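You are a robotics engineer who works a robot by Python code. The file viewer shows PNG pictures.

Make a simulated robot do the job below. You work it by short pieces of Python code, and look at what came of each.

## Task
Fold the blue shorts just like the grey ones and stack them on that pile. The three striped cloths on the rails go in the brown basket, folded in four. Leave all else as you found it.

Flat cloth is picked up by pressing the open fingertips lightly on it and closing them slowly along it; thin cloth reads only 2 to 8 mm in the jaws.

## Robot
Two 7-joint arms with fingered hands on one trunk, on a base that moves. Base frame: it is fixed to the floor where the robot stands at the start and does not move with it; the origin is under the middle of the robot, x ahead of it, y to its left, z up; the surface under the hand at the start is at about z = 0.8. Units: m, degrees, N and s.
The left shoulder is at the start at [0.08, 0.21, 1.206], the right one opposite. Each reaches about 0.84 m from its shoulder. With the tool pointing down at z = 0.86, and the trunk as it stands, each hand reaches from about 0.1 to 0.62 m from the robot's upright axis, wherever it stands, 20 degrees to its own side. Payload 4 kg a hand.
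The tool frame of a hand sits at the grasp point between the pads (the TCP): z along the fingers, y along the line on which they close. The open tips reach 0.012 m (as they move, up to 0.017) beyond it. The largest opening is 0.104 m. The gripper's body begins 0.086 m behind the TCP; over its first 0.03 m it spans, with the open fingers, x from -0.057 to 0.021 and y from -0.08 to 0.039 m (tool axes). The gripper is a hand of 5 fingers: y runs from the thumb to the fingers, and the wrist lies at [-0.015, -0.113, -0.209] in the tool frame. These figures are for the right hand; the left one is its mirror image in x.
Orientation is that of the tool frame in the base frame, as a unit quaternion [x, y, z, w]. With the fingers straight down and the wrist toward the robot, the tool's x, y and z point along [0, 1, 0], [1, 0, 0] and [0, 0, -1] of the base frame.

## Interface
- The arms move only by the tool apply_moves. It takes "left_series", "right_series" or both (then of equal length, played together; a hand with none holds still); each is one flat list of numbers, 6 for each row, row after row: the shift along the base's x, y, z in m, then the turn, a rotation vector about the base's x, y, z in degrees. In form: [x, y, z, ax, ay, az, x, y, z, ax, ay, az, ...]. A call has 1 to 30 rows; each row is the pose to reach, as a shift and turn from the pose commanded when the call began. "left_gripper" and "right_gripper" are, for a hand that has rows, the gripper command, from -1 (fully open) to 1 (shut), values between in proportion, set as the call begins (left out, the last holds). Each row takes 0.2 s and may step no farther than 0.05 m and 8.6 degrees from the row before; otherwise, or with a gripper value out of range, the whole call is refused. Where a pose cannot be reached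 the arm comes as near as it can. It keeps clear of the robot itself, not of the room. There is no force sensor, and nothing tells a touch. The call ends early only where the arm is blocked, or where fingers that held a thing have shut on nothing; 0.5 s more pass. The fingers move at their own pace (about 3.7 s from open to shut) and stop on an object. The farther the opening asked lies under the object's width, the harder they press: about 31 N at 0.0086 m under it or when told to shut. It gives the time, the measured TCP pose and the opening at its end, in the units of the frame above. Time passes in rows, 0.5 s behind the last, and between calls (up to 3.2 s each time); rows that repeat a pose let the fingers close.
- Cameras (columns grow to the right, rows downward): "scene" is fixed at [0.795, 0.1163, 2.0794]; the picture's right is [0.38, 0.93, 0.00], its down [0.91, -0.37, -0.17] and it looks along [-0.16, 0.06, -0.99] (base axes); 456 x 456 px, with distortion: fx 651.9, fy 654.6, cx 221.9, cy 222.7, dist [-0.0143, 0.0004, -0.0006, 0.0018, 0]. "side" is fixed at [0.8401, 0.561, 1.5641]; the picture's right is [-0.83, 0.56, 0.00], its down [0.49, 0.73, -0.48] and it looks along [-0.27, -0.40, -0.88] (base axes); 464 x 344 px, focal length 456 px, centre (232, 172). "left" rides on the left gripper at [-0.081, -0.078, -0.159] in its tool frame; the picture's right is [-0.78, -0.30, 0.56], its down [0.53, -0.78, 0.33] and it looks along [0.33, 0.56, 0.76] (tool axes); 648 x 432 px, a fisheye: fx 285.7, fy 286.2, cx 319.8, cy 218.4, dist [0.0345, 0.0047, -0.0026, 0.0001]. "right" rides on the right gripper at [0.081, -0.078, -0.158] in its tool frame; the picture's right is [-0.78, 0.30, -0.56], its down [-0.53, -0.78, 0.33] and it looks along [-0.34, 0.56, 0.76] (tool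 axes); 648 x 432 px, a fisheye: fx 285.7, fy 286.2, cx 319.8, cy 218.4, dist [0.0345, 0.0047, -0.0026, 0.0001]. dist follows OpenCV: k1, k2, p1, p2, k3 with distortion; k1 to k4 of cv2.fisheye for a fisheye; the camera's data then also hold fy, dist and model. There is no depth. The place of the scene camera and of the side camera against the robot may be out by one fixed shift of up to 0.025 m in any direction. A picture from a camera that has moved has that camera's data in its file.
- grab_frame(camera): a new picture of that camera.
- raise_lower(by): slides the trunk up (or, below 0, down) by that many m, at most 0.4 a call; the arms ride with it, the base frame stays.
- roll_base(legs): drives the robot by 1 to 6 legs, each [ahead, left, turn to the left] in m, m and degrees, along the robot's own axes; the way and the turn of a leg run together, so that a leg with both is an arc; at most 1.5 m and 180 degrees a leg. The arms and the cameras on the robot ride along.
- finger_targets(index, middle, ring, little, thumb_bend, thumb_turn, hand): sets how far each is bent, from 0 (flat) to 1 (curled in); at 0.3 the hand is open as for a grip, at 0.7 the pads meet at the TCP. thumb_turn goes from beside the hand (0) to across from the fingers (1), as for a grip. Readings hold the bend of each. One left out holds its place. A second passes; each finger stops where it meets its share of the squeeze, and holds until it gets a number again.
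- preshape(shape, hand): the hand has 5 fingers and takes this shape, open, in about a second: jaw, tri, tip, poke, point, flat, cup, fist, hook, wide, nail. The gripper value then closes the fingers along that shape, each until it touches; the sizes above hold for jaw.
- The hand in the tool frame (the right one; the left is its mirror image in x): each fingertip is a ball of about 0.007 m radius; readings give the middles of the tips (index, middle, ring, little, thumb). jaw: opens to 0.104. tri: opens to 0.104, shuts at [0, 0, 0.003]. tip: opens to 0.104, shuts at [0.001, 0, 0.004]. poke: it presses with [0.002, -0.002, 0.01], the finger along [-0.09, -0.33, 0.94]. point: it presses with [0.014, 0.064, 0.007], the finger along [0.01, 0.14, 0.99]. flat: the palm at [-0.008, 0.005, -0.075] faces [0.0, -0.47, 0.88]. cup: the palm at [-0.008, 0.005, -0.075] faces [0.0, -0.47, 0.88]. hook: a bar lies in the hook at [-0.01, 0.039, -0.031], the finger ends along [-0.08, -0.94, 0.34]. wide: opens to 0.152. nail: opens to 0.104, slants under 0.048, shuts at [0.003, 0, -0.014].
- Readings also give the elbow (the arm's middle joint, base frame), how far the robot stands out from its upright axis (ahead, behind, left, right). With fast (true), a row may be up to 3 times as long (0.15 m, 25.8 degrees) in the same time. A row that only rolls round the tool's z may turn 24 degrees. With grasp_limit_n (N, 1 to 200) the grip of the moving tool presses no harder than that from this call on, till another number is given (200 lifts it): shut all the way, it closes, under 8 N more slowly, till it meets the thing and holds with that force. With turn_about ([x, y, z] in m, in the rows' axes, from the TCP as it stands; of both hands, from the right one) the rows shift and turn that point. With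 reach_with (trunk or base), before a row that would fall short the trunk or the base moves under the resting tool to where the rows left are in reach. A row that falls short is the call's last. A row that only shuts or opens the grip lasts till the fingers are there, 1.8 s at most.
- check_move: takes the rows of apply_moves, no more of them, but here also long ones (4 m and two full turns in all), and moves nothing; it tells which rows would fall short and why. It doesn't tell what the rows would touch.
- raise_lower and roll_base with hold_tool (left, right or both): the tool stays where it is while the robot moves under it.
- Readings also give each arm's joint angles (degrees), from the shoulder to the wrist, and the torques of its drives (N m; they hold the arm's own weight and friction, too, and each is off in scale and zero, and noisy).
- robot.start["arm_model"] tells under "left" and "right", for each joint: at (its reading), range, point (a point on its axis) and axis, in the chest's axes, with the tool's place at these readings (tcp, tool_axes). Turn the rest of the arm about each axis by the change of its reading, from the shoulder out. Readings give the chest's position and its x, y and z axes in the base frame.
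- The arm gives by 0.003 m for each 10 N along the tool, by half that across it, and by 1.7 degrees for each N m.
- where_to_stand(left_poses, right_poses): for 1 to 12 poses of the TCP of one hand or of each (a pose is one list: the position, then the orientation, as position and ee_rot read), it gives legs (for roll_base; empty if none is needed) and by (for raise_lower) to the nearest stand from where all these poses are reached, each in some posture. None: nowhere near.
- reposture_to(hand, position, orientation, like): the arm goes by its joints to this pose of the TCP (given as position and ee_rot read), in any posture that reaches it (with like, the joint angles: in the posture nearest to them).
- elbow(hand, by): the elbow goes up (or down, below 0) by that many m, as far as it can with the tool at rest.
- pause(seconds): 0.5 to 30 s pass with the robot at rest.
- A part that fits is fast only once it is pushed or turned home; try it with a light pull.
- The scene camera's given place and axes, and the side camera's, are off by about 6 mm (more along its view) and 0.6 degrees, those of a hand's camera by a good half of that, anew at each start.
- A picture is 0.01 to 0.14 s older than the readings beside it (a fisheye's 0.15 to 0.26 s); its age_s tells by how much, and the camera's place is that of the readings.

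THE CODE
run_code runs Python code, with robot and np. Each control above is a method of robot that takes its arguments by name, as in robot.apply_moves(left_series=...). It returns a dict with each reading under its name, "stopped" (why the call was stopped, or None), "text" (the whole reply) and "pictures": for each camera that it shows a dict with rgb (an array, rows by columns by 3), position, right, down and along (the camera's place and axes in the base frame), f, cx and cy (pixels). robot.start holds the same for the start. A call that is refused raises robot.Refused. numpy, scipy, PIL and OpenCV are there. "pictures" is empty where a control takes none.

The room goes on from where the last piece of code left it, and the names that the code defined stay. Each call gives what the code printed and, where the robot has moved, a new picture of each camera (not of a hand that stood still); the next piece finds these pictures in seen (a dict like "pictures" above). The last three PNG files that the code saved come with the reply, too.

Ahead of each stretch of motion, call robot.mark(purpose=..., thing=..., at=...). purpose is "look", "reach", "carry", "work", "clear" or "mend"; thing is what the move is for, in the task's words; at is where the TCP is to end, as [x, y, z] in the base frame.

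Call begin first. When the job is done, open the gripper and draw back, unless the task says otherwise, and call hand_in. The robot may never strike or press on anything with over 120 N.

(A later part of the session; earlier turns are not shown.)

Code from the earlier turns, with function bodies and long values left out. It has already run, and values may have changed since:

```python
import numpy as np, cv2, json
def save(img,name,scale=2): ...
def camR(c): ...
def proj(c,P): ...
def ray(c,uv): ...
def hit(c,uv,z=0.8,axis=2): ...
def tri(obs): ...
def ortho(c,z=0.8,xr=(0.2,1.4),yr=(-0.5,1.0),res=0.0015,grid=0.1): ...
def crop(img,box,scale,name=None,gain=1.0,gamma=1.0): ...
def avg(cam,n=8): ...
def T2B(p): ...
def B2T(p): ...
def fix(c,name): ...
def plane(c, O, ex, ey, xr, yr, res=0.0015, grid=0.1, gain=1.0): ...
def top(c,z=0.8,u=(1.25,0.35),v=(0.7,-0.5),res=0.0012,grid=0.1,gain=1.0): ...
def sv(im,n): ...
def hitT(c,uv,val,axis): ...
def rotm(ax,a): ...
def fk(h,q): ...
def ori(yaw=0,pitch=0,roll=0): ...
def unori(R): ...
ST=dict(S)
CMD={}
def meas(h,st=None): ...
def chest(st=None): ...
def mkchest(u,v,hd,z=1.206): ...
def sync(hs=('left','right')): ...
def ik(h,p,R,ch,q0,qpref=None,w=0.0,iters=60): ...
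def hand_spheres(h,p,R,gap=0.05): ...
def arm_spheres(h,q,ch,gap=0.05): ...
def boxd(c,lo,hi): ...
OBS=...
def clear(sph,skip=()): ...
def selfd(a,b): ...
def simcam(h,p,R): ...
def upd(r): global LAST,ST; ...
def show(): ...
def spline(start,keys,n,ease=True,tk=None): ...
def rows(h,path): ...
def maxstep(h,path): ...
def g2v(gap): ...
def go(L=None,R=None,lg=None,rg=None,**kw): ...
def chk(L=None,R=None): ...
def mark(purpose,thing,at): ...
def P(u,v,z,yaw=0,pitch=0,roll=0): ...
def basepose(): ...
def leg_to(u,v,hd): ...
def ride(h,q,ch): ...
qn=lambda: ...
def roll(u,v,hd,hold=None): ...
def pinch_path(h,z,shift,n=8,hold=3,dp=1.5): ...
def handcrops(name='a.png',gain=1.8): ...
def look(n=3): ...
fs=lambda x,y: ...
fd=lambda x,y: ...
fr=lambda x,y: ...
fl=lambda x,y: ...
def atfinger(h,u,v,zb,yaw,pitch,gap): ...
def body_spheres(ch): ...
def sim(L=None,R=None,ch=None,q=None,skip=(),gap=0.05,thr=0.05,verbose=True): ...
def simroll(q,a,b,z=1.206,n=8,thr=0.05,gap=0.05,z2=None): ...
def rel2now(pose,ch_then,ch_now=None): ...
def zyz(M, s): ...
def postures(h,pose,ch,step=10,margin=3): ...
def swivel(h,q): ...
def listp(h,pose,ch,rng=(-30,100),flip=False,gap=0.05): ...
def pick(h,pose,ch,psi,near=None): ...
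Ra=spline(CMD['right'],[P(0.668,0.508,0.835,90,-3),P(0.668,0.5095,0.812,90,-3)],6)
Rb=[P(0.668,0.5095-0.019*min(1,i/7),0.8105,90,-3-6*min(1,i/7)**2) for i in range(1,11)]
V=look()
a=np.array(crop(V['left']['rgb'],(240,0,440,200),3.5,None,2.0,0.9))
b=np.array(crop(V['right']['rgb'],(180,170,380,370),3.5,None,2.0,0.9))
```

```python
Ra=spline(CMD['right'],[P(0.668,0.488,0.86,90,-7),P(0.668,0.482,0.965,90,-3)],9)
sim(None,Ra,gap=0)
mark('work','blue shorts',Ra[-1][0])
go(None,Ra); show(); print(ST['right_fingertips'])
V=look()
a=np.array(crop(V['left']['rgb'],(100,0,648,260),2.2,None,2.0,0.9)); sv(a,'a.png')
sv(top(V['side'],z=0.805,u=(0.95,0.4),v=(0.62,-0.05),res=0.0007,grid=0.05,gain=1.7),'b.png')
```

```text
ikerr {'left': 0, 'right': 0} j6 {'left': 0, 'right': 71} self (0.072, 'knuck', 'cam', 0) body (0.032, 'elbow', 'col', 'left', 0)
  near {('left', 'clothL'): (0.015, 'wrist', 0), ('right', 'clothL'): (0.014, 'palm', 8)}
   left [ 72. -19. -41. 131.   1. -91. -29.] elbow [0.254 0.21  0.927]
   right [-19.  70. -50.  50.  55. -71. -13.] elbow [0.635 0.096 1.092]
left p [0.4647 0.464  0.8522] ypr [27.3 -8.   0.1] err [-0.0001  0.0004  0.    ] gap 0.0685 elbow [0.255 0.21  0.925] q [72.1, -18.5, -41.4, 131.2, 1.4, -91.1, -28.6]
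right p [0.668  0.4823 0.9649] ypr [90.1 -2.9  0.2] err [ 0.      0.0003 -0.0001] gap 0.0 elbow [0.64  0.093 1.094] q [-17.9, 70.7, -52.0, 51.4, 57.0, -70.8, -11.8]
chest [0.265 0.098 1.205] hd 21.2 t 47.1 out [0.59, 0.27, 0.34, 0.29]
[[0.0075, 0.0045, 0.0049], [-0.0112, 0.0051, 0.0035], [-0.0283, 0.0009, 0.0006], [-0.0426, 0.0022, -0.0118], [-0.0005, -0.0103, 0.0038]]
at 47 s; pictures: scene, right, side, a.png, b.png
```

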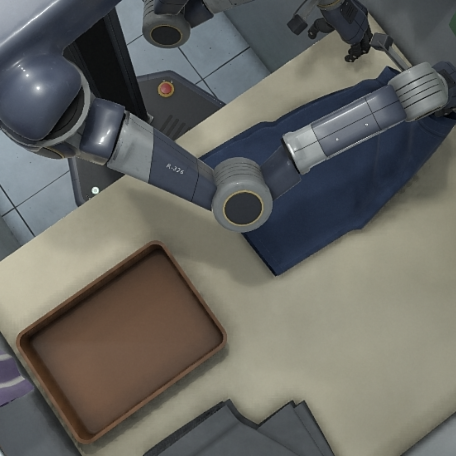

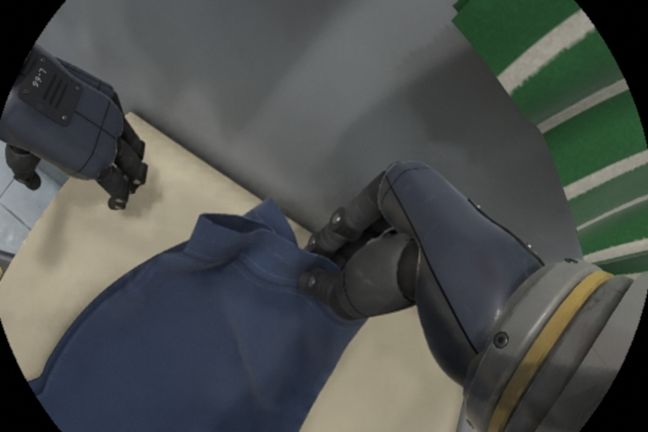

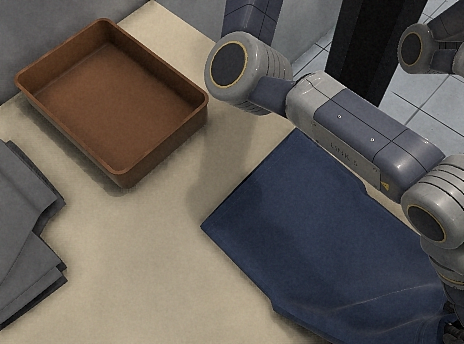

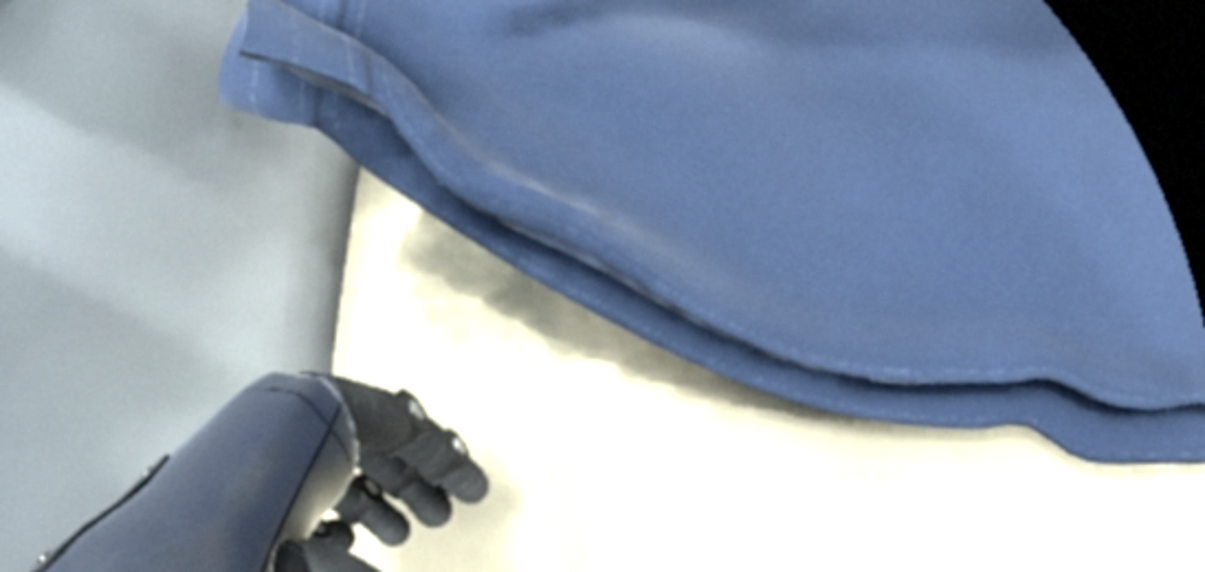

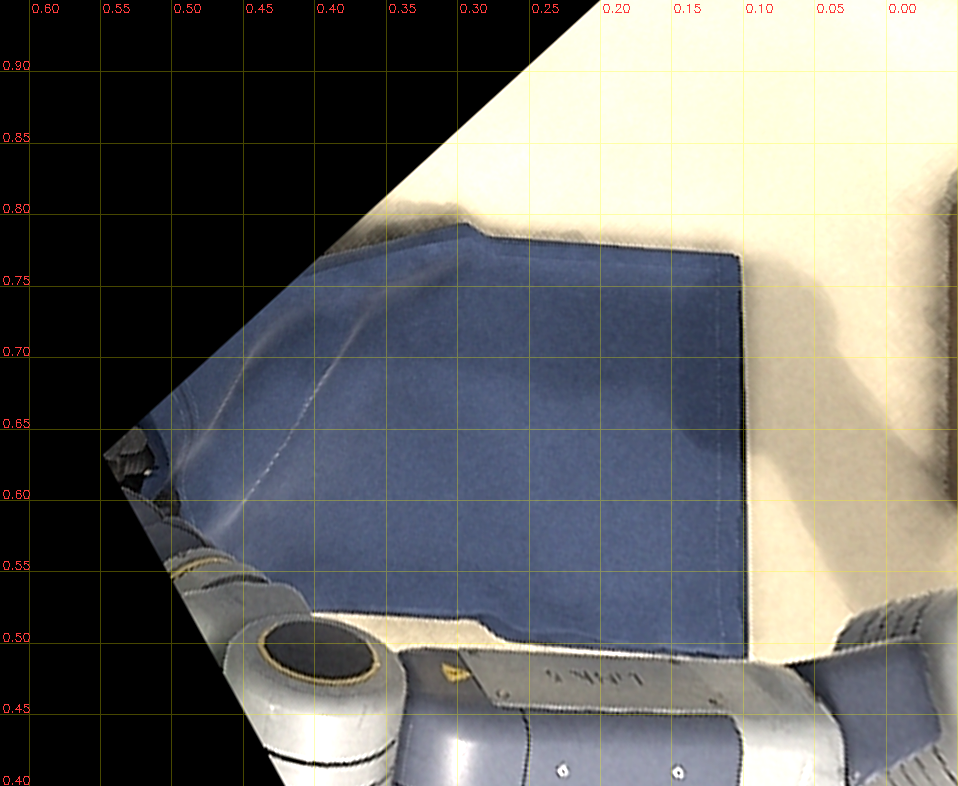

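```python
Ra=spline(CMD['right'],[P(0.668,0.40,1.012,90,-2),P(0.668,0.315,1.043,90,0),P(0.668,0.25,1.008,90,4),P(0.668,0.16,0.925,90,10),P(0.668,0.10,0.868,90,12)],20)
print(maxstep('right',Ra)); sim(None,Ra,gap=0); chk(None,Ra)
```

```text
(np.float64(0.0379), np.float64(2.0))
ikerr {'left': 0, 'right': 0} j6 {'left': 0, 'right': 98} self (0.124, 'cam', 'cam', 0) body (0.033, 'elbow', 'col', 'left', 0)
  near {('left', 'clothL'): (0.015, 'wrist', 0), ('right', 'clothL'): (0.018, 'palm', 0), ('right', 'basket'): (0.016, 'elbow', 12), ('right', 'table'): (0.042, 'elbow', 18)}
   left [ 72. -18. -41. 131.   1. -91. -29.] elbow [0.254 0.21  0.925]
   right [ 70.   9. -57. 110.  56. -98. -64.] elbow [ 0.424 -0.109  0.906]
check: every row is in reach
at 47 s; pictures: scene, side
```

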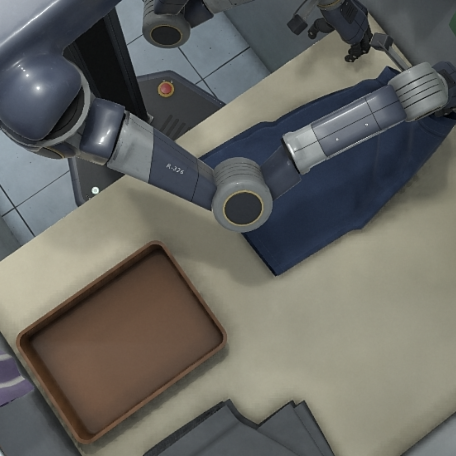

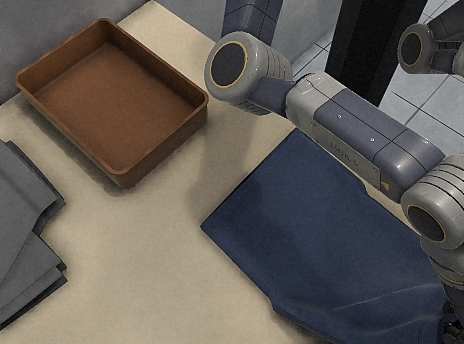

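```python
Rb=spline(Ra[-1],[P(0.668,0.055,0.832,90,10),P(0.668,0.03,0.84,90,-4)],8)
sim(None,Ra+Rb,gap=0.02); chk(None,Ra+Rb)
mark('work','blue shorts',Ra[-1][0])
go(None,Ra); show(); print(ST['right_fingertips'])
V=look()
crop(V['side']['rgb'],(130,70,464,344),3.5,'a.png',2.0,0.9)
sv(top(V['scene'],z=0.81,u=(0.95,0.4),v=(0.62,-0.05),res=0.0007,grid=0.05,gain=1.7),'b.png')
```

```text
ikerr {'left': 0, 'right': 0} j6 {'left': 0, 'right': 106} self (0.124, 'cam', 'cam', 0) body (0.033, 'elbow', 'col', 'left', 0)
  near {('left', 'clothL'): (0.015, 'wrist', 0), ('right', 'clothL'): (0.018, 'palm', 0), ('right', 'basket'): (0.016, 'elbow', 12), ('right', 'table'): (0.041, 'elbow', 20)}
   left [ 72. -18. -41. 131.   1. -91. -29.] elbow [0.254 0.21  0.925]
   right [  73.   10.  -57.  111.   44. -107.  -68.] elbow [ 0.426 -0.115  0.907]
check: every row is in reach
left p [0.4648 0.4633 0.8523] ypr [27.3 -8.   0.1] err [ 0.     -0.0002  0.0001] gap 0.0685 elbow [0.254 0.212 0.925] q [72.1, -18.4, -41.5, 131.0, 1.4, -91.0, -28.4]
right p [0.668  0.0999 0.8678] ypr [89.8 11.9  0.2] err [ 0.     -0.0001 -0.0002] gap 0.0 elbow [ 0.422 -0.104  0.906] q [67.9, 8.1, -54.1, 110.1, 55.8, -98.8, -64.6]
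chest [0.264 0.097 1.205] hd 21.2 t 51.7 out [0.44, 0.27, 0.33, 0.34]
[[0.0069, 0.0064, 0.005], [-0.0055, 0.005, 0.0056], [-0.0279, 0.0003, 0.0002], [-0.0426, 0.0022, -0.0118], [0.0007, -0.0099, 0.0035]]
at 52 s; pictures: scene, right, side, a.png, b.png
```

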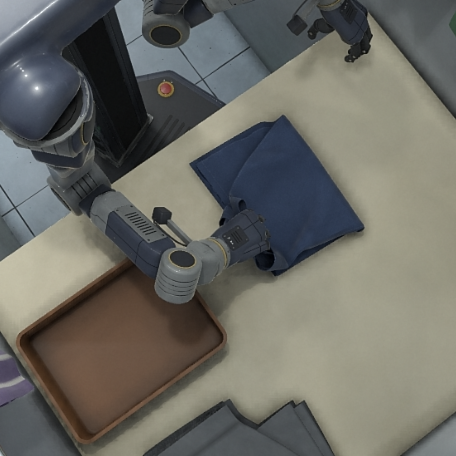

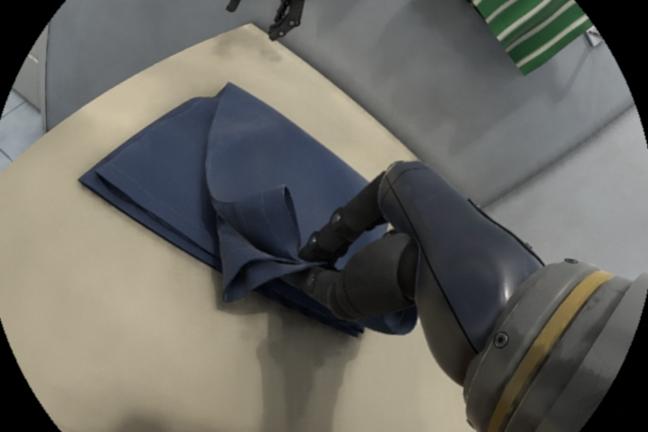

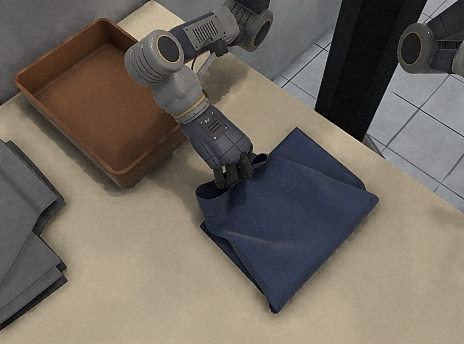

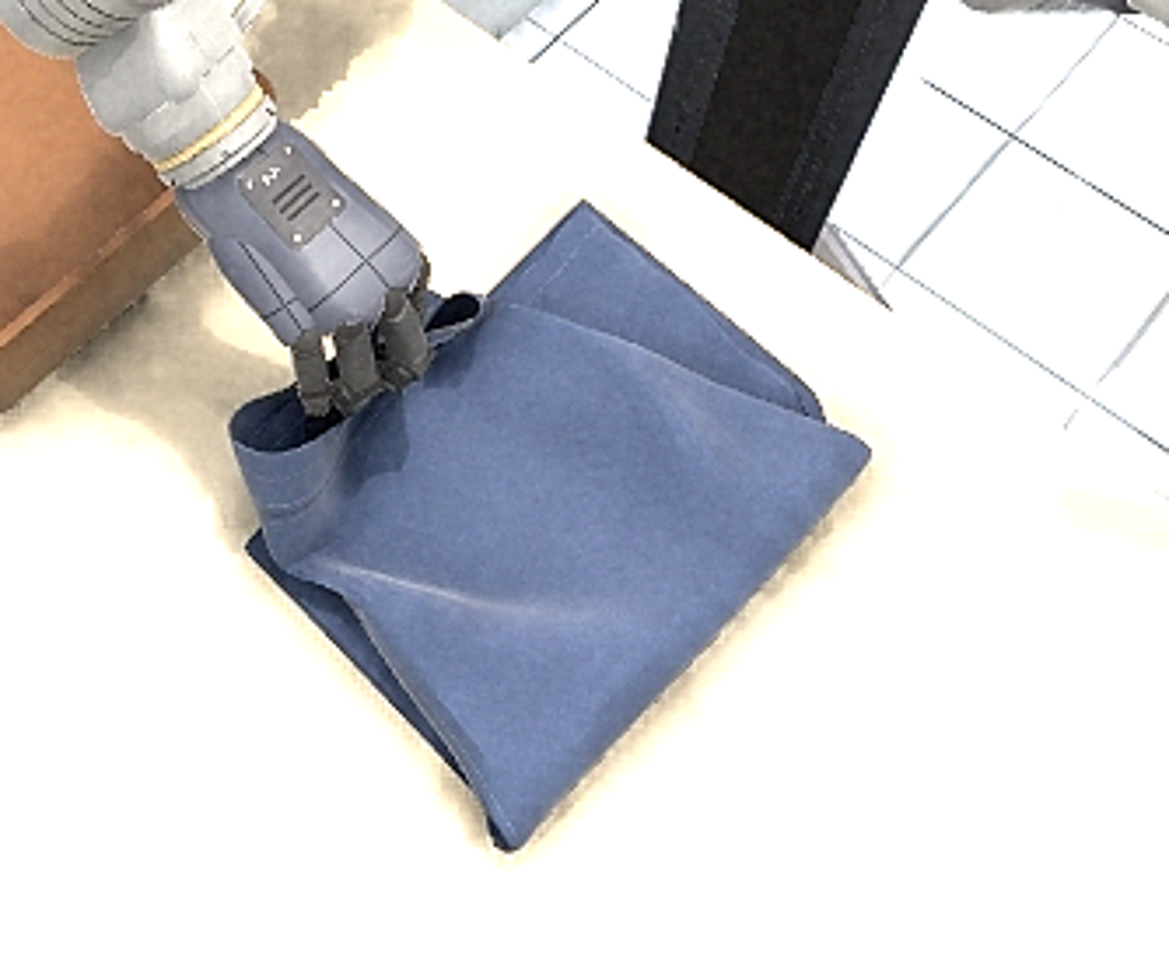

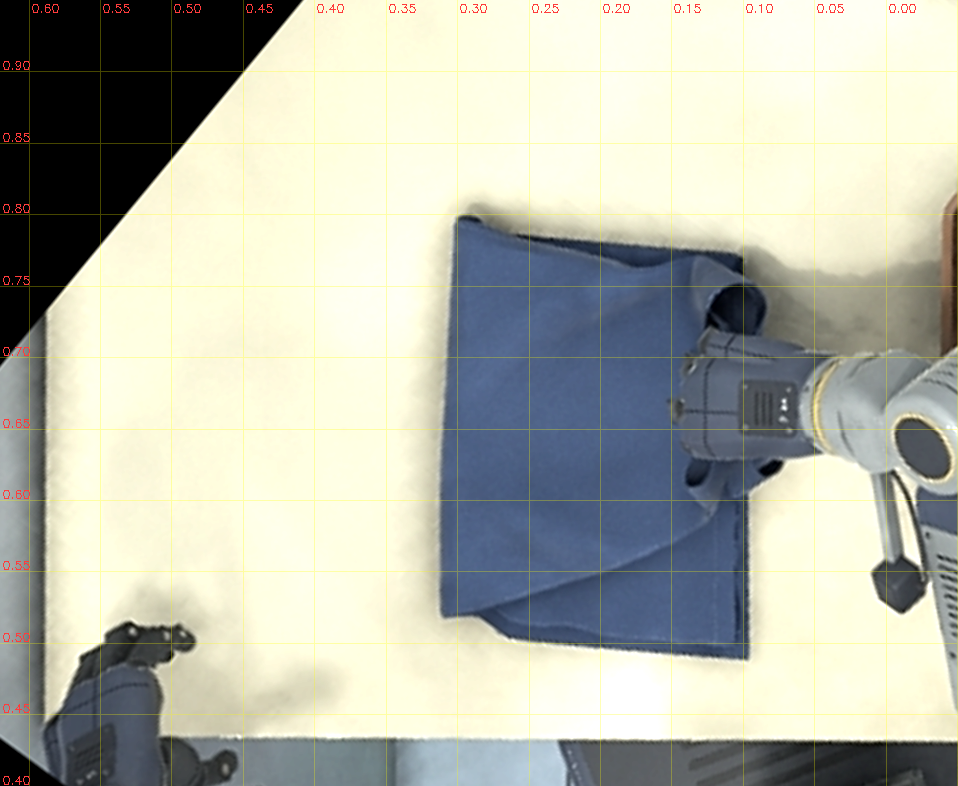

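```python
crop(V['right']['rgb'],(170,140,440,350),5,'a.png',2.0,0.85)
crop(V['left']['rgb'],(330,0,648,240),4,'b.png',2.0,0.85)
```

```text
at 52 s; pictures: a.png, b.png
```

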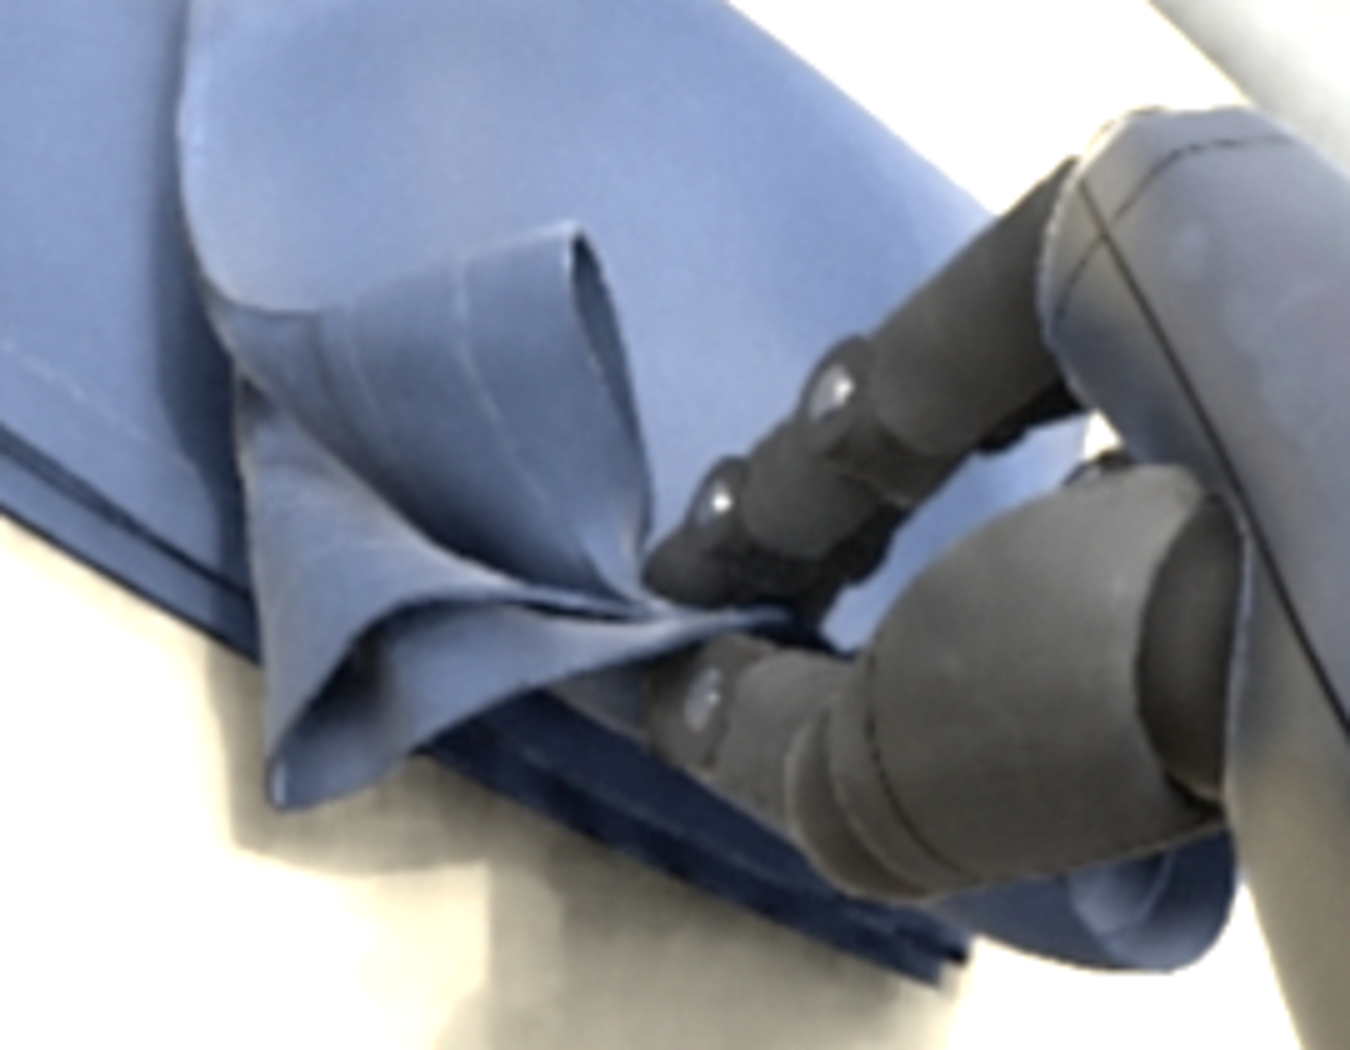

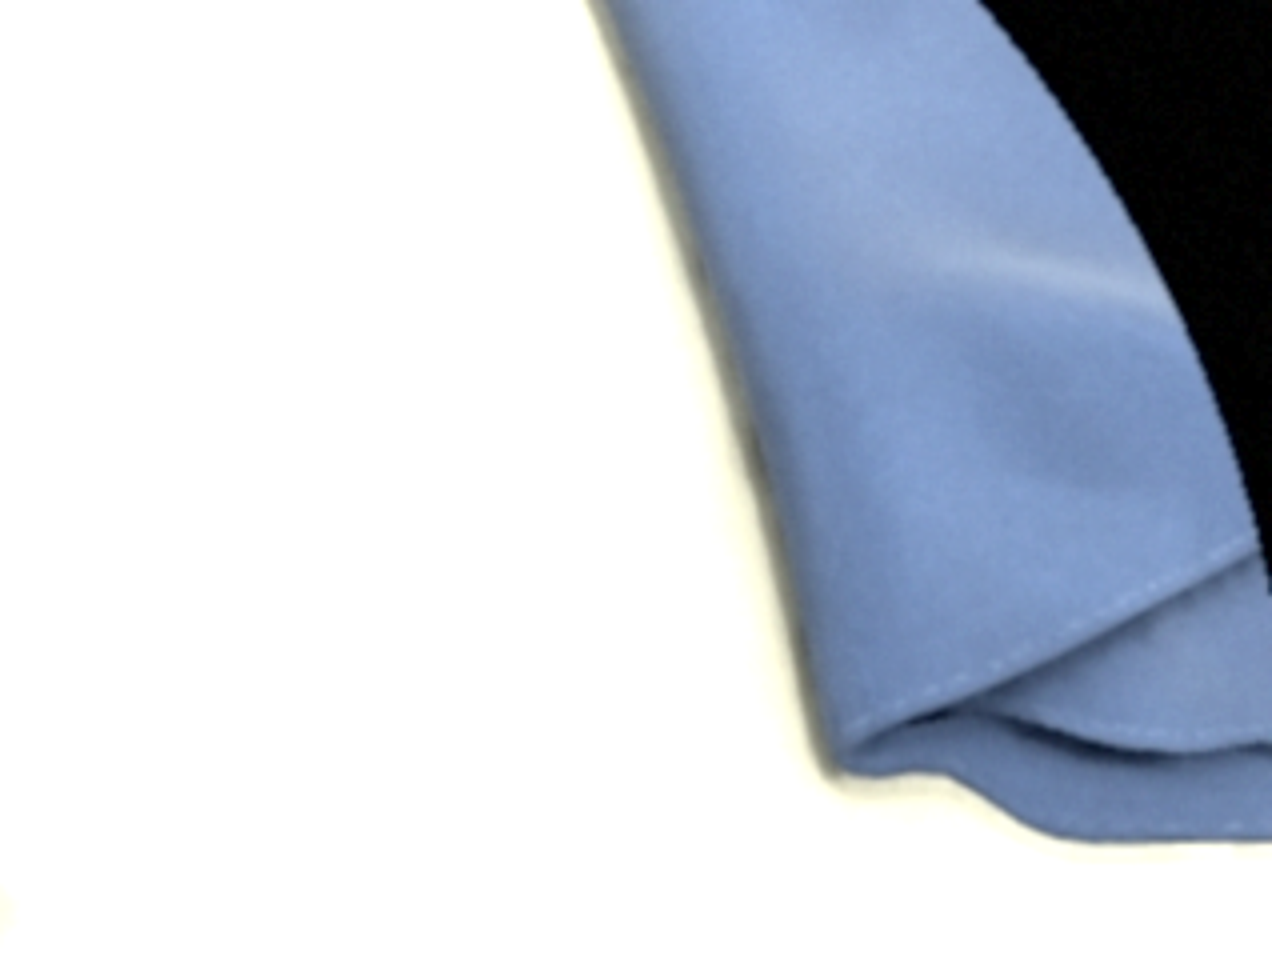

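```python
Ra=spline(CMD['right'],[P(0.668,0.06,0.842,90,12),P(0.668,0.036,0.824,90,10)],7)
sim(None,Ra,gap=0.0)
mark('work','blue shorts',Ra[-1][0])
go(None,Ra); show()
V=look()
crop(V['side']['rgb'],(130,70,464,344),3.5,'a.png',2.0,0.9)
sv(top(V['scene'],z=0.81,u=(0.95,0.4),v=(0.45,-0.1),res=0.0007,grid=0.05,gain=1.7),'b.png')
```

```text
ikerr {'left': 0, 'right': 0} j6 {'left': 0, 'right': 105} self (0.201, 'elbow', 'elbow', 6) body (0.034, 'elbow', 'col', 'left', 0)
  near {('left', 'clothL'): (0.016, 'wrist', 0), ('right', 'table'): (0.041, 'elbow', 0), ('right', 'basket'): (0.008, 'thumb', 6)}
   left [ 72. -18. -42. 131.   1. -91. -28.] elbow [0.254 0.21  0.925]
   right [  77.    3.  -49.  105.   52. -106.  -81.] elbow [ 0.403 -0.085  0.904]
left p [0.4647 0.4634 0.8522] ypr [27.3 -8.   0.1] err [-0.0001 -0.0001  0.    ] gap 0.0685 elbow [0.254 0.212 0.925] q [72.1, -18.4, -41.5, 130.9, 1.3, -91.0, -28.4]
right p [0.6673 0.036  0.8248] ypr [90.1 10.2  0.1] err [-0.0007 -0.      0.0008] gap 0.0 elbow [ 0.402 -0.081  0.905] q [76.3, 3.1, -47.8, 104.8, 51.8, -106.3, -81.8]
chest [0.264 0.097 1.205] hd 21.2 t 53.7 out [0.42, 0.27, 0.34, 0.4]
at 54 s; pictures: scene, right, side, a.png, b.png
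```

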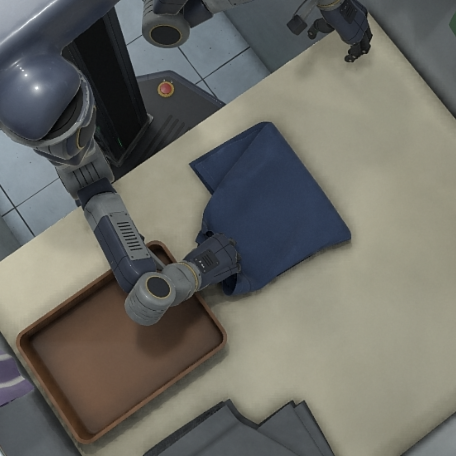

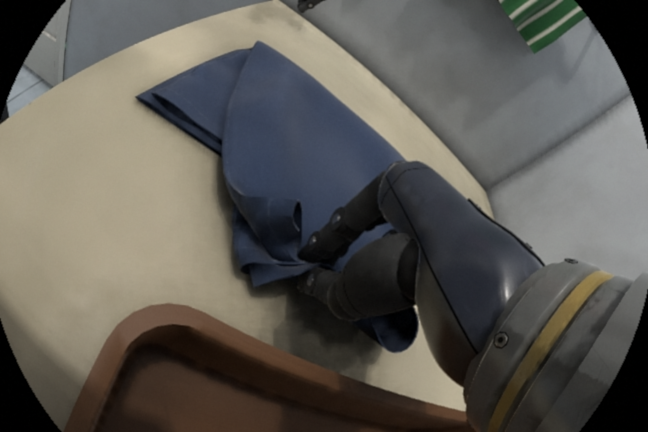

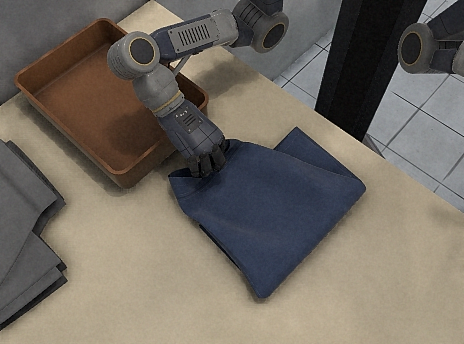

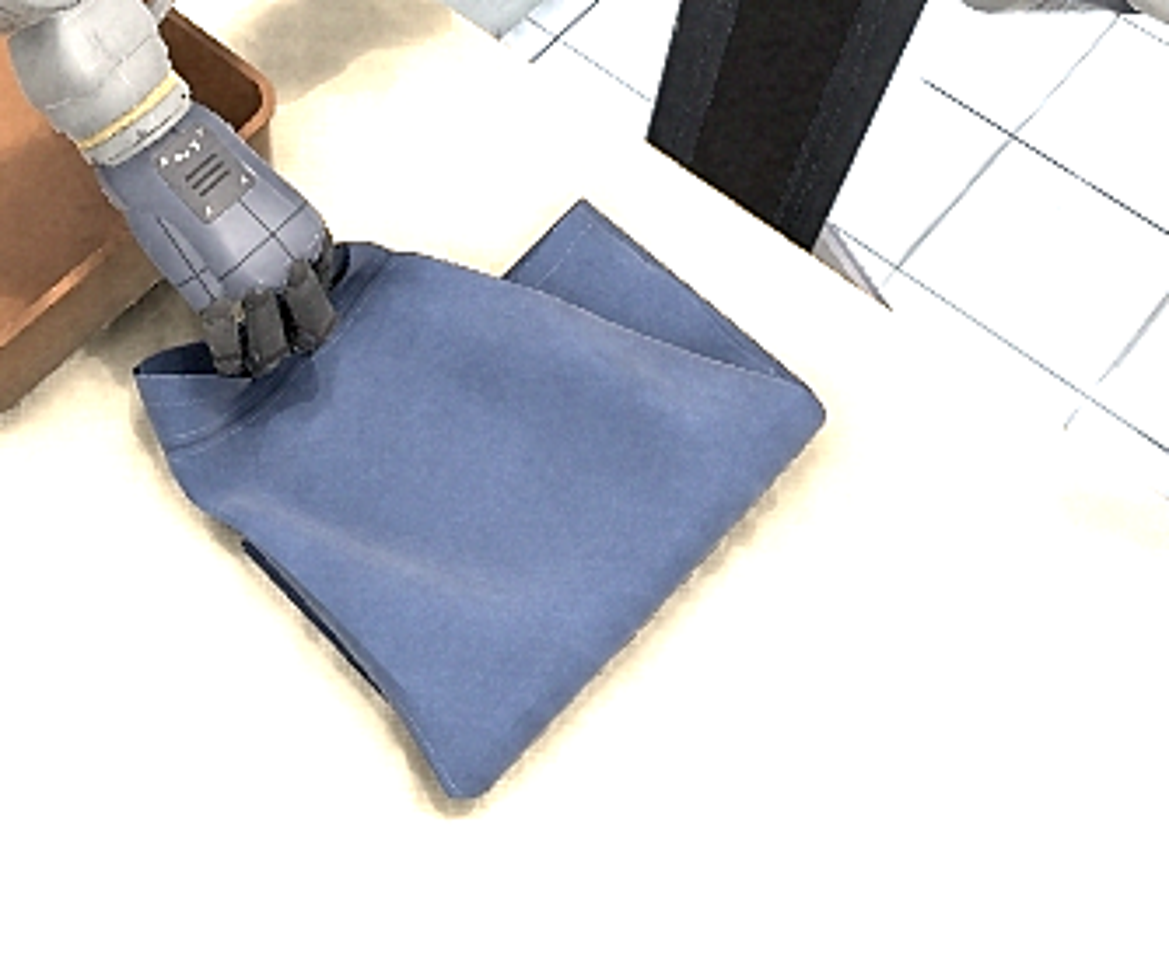

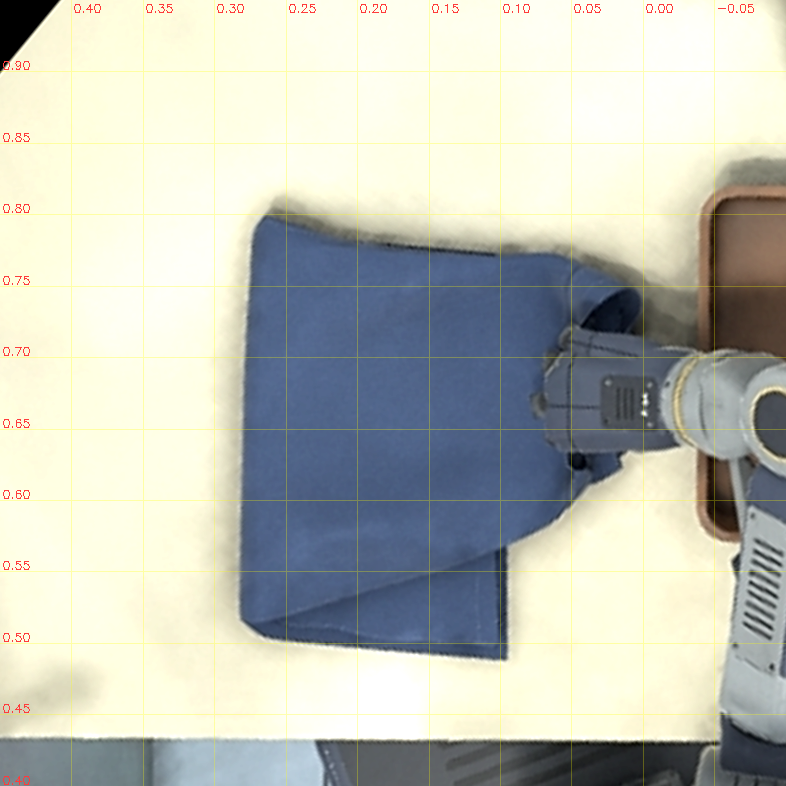

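```python
Ra=spline(CMD['right'],[P(0.668,0.037,0.826,90,8),P(0.668,0.038,0.85,90,5),P(0.675,0.06,0.895,88,3),P(0.72,0.19,0.90,83,0)],16,tk=np.array([1.2,2,2.7,4]))
print(maxstep('right',Ra)); sim(None,Ra,gap=0.03); chk(None,Ra)
mark('clear','blue shorts',Ra[-1][0])
go(None,Ra,rg=0.042); show()
V=look()
crop(V['side']['rgb'],(130,70,464,344),3.5,'a.png',2.0,0.9)
sv(top(V['scene'],z=0.81,u=(0.95,0.4),v=(0.45,-0.1),res=0.0007,grid=0.05,gain=1.7),'b.png')
```

```text
(np.float64(0.0307), np.float64(1.6))
ikerr {'left': 0, 'right': 0} j6 {'left': 0, 'right': 106} self (0.201, 'elbow', 'elbow', 0) body (0.034, 'elbow', 'col', 'left', 0)
  near {('left', 'clothL'): (0.015, 'wrist', 0), ('right', 'basket'): (0.009, 'thumb', 0), ('right', 'table'): (0.041, 'elbow', 7)}
   left [ 72. -18. -42. 131.   1. -91. -28.] elbow [0.254 0.21  0.925]
   right [ 35.  35. -53. 100.  50. -87. -29.] elbow [ 0.564 -0.126  0.951]
check: every row is in reach
left p [0.4647 0.4631 0.8525] ypr [27.3 -8.   0.1] err [-0.0001 -0.0004  0.0003] gap 0.0685 elbow [0.255 0.21  0.926] q [72.1, -18.5, -41.4, 131.0, 1.4, -91.0, -28.6]
right p [0.7196 0.1897 0.8996] ypr [83.2  0.1 -0.1] err [-0.0004 -0.0003 -0.0004] gap 0.0432 elbow [ 0.562 -0.126  0.95 ] q [35.7, 34.0, -53.3, 100.7, 50.2, -86.7, -29.2]
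chest [0.264 0.096 1.205] hd 21.2 t 57.4 out [0.53, 0.27, 0.33, 0.38]
at 57 s; pictures: scene, right, side, a.png, b.png
```

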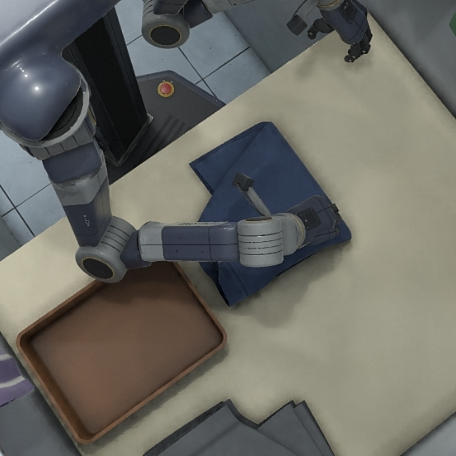

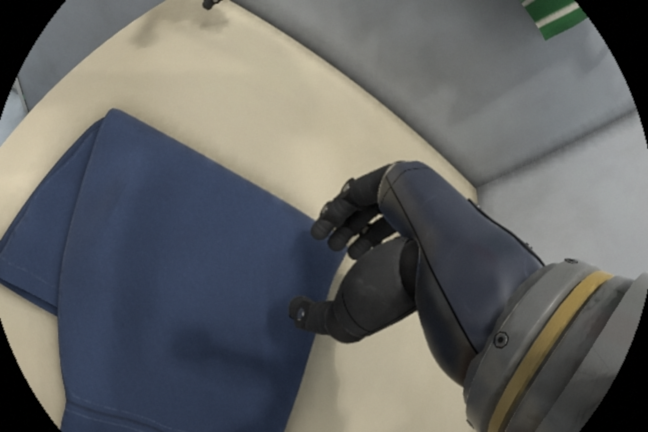

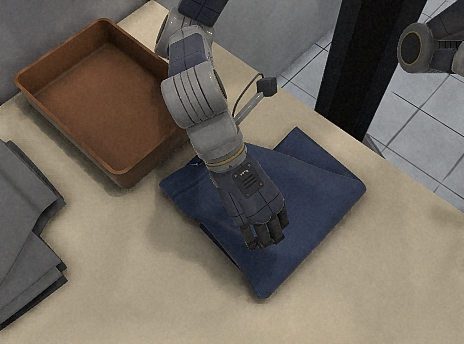

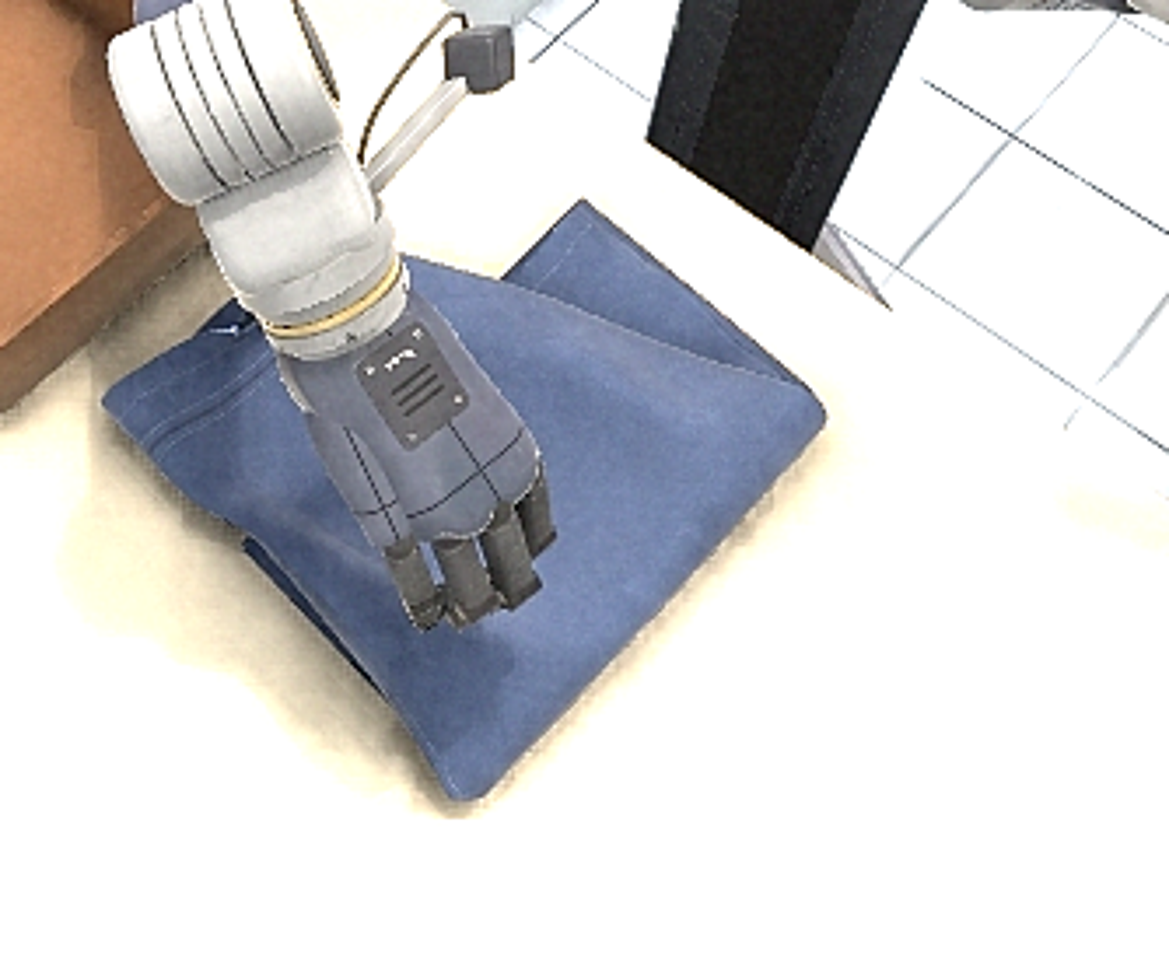

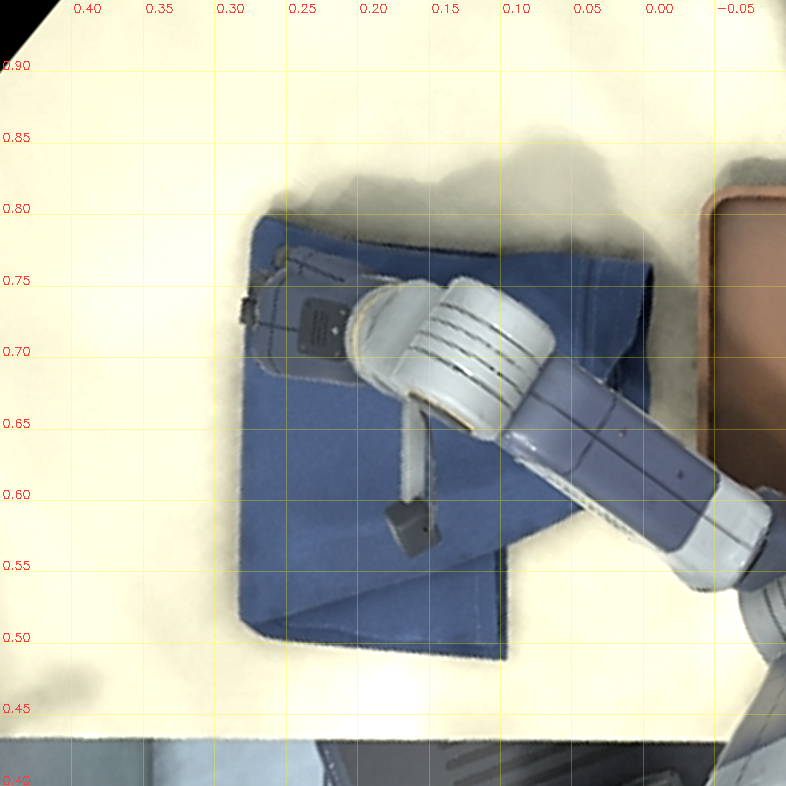

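```python
OBS['pile']=([0.90,-0.31,0.8],[1.18,0.0,0.825])
def pair(cu,cv,z,ang,yl,yr,pitch=0,roll=0,sep=0.20):
    # ang: direction in which the fold edge faces (90 = +v, 0 = +u)
    d=np.array([-np.sin(np.radians(ang)),np.cos(np.radians(ang))])*sep/2
    return P(cu+d[0],cv+d[1],z,ang+yl,pitch,roll),P(cu-d[0],cv-d[1],z,ang+yr,pitch,roll)
def two(st,keys,n,**kw): return spline(st['left'],[k[0] for k in keys],n,**kw),spline(st['right'],[k[1] for k in keys],n,**kw)
def ends(L,R): return {'left':L[-1],'right':R[-1]}
ch=chest(); q=qn(); yl,yr=-32,-8
g0=pair(0.655,0.265,0.812,89,yl,yr,-5)
La,Ra=two(CMD,[pair(0.655,0.27,0.88,89,yl,yr,-5),g0],14); print('reach'); q=sim(La,Ra,ch,q)
print({h:round(swivel(h,q[h])) for h in q})
dz=0.15; chb=(ch[0]+[0,0,dz],ch[1]); st={h:ride(h,q[h],chb) for h in q}
B4=(0.42,0.04,-6); ch4=mkchest(*B4,1.206+dz)
tgt=[rel2now(p,ch4,chb) for p in pair(0.885,-0.16,1.17,0,yl,yr,15,12)]
print([(p[0].round(3),unori(p[1]).round()) for p in tgt])
Lb,Rb=two(st,[pair(0.67,0.2,1.12,85,yl,yr,10),tgt],20); print('turn'); q=sim(Lb,Rb,chb,q,gap=0)
print({h:round(swivel(h,q[h])) for h in q})
_,st=simroll(q,(0.264,0.096,21.2),B4,z=1.206+dz,gap=0)
Lc,Rc=two(st,[pair(0.89,-0.16,1.11,0,yl,yr,15,12),pair(1.0,-0.16,1.0,0,yl,yr,12,5)],10); print('land1'); q=sim(Lc,Rc,ch4,q,gap=0)
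ch5=mkchest(*B4,1.22)
print('lower'); q=sim([Lc[-1]],[Rc[-1]],ch5,q,gap=0)
Ld,Rd=two(ends(Lc,Rc),[pair(1.125,-0.16,0.865,0,yl,yr,5,0)],10); print('land2'); q=sim(Ld,Rd,ch5,q,gap=0.0)
```

```text
reach
ikerr {'left': 0, 'right': 0} j6 {'left': 90, 'right': 85} self (0.032, 'cam', 'cam', 13) body (-0.055, 'elbow', 'col', 'left', 13)
  near {('left', 'clothL'): (0.027, 'wrist', 0), ('right', 'basket'): (0.017, 'elbow', 0)}
   left [ 56. -38. -78. 109. -62. -77.  50.] elbow [0.201 0.14  0.971]
   right [ 19.  40. -55.  75.  46. -70. -27.] elbow [ 0.597 -0.08   0.967]
{'left': -46, 'right': 34}
[(array([0.723, 0.22 , 1.168]), array([-5., 15., 12.])), (array([0.815, 0.042, 1.168]), array([19., 15., 12.]))]
turn
ikerr {'left': 0, 'right': 0} j6 {'left': 87, 'right': 88} self (0.034, 'cam', 'cam', 0) body (-0.057, 'elbow', 'col', 'left', 2)
  near {}
   left [  90.  -56. -115.  108.  -46.  -69.  -30.] elbow [0.333 0.086 1.18 ]
   right [ 50.  30. -35. 119.  33. -89.  11.] elbow [ 0.529 -0.148  1.088]
{'left': -49, 'right': 17}
roll near {('right', 'clothR'): (-0.054, 'elbow', 8), ('right', 'railR'): (-0.046, 'wrist', 8), ('right', 'wallR'): (0.029, 'elbow', 8)} {'left': (array([ 0.885, -0.06 ,  1.17 ]), array([-32.,  15.,  12.])), 'right': (array([ 0.885, -0.26 ,  1.17 ]), array([-8., 15., 12.]))}
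land1
ikerr {'left': 0.0383, 'right': 0} j6 {'left': 67, 'right': 86} self (0.052, 'cam', 'cam', 6) body (0.046, 'elbow', 'col', 'left', 3)
  near {('right', 'wallR'): (0.036, 'wrist', 0), ('right', 'railR'): (-0.047, 'wrist', 0), ('right', 'clothR'): (-0.053, 'wrist', 0)}
   left [102. -52. -93.  83. -24. -42. -44.] elbow [0.523 0.003 1.17 ]
   right [ 38.  28. -43.  84.  17. -56.   9.] elbow [ 0.558 -0.277  1.084]
lower
ikerr {'left': 0.061, 'right': 0} j6 {'left': 58, 'right': 77} self (0.086, 'cam', 'cam', 0) body (0.093, 'elbow', 'col', 'left', 0)
  near {('right', 'wallR'): (0.013, 'elbow', 0), ('right', 'railR'): (0.046, 'wrist', 0), ('right', 'clothR'): (-0.01, 'upper', 0)}
   left [ 102.  -52. -111.   97.  -31.  -59.  -32.] elbow [0.524 0.007 1.03 ]
   right [ 35.  43. -38.  94.  23. -77.  16.] elbow [ 0.613 -0.315  0.99 ]
land2
ikerr {'left': 0.1745, 'right': 0} j6 {'left': 57, 'right': 75} self (0.084, 'knuck', 'cam', 5) body (0.092, 'elbow', 'col', 'left', 5)
  near {('right', 'wallR'): (0.014, 'elbow', 0), ('right', 'clothR'): (-0.011, 'upper', 2), ('left', 'pile'): (0.027, 'tip', 9), ('right', 'wallB'): (0.011, 'fing', 9), ('right', 'pile'): (0.026, 'tip', 9)}
   left [102. -52. -93.  82. -27. -36. -40.] elbow [0.523 0.003 1.034]
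   right [ 16.  56. -39.  42.  23. -50.  14.] elbow [ 0.694 -0.281  1.042]
at 57 s; pictures: none, as the robot has not moved
```

```python
def simjoint(h,q1,ch=None,q=None,n=14,gap=0.05):
    ch=ch or chest(); q=dict(q or qn()); q0=np.array(q[h],float); o='right' if h=='left' else 'left'; so=arm_spheres(o,q[o],ch,gap); worst={}; sd_=(9,); bd=(9,); tr=[]
    for t in np.linspace(0,1,n):
        qq=q0+(np.array(q1)-q0)*t; sp=arm_spheres(h,qq,ch,gap); tr.append(ride(h,qq,ch)[0])
        for ob,(d,nm) in clear(sp).items():
            if d<0.05 and(ob not in worst or d<worst[ob][0]): worst[ob]=(d,nm,round(t,2))
        sd_=min(sd_,selfd(sp,so)); bd=min(bd,selfd([s for s in sp if s[0] not in('shoulder','upper')],body_spheres(ch)))
    tr=np.array(tr); print('  joint path: minz',tr[:,2].min().round(3),'mid',tr[n//2].round(3),'near',worst,'self',sd_,'body',bd)
pre=P(0.555,0.275,0.90,57,-5)
listp('left',pre,chest(),(-20,60))
for psi in(10,20,30,40):
    q1=pick('left',pre,chest(),psi,near=[0,20,-20,110,-40,-80,60]); print(psi,q1.round()); simjoint('left',q1)
```

```text
-20 [  79.  -22. -119.  119.  -53. -108.   48.] elbow [0.26 0.22 0.92] table (0.143, 'elbow') body 0.043
-20 [-101.   22.   61.  119.  -53. -108.   48.] elbow [0.26 0.22 0.92] table (0.143, 'elbow') body 0.043
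Traceback (most recent call last):
  File "code43", line 13, in <module>
    q1=pick('left',pre,chest(),psi,near=[0,20,-20,110,-40,-80,60]); print(psi,q1.round()); simjoint('left',q1)
  File "code31", line 34, in pick
    q=min(c,key=lambda q:np.abs(q-near).sum()); return ik(h,pose[0],pose[1],ch,q)[0]
ValueError: min() iterable argument is empty
at 57 s; pictures: none, as the robot has not moved
```

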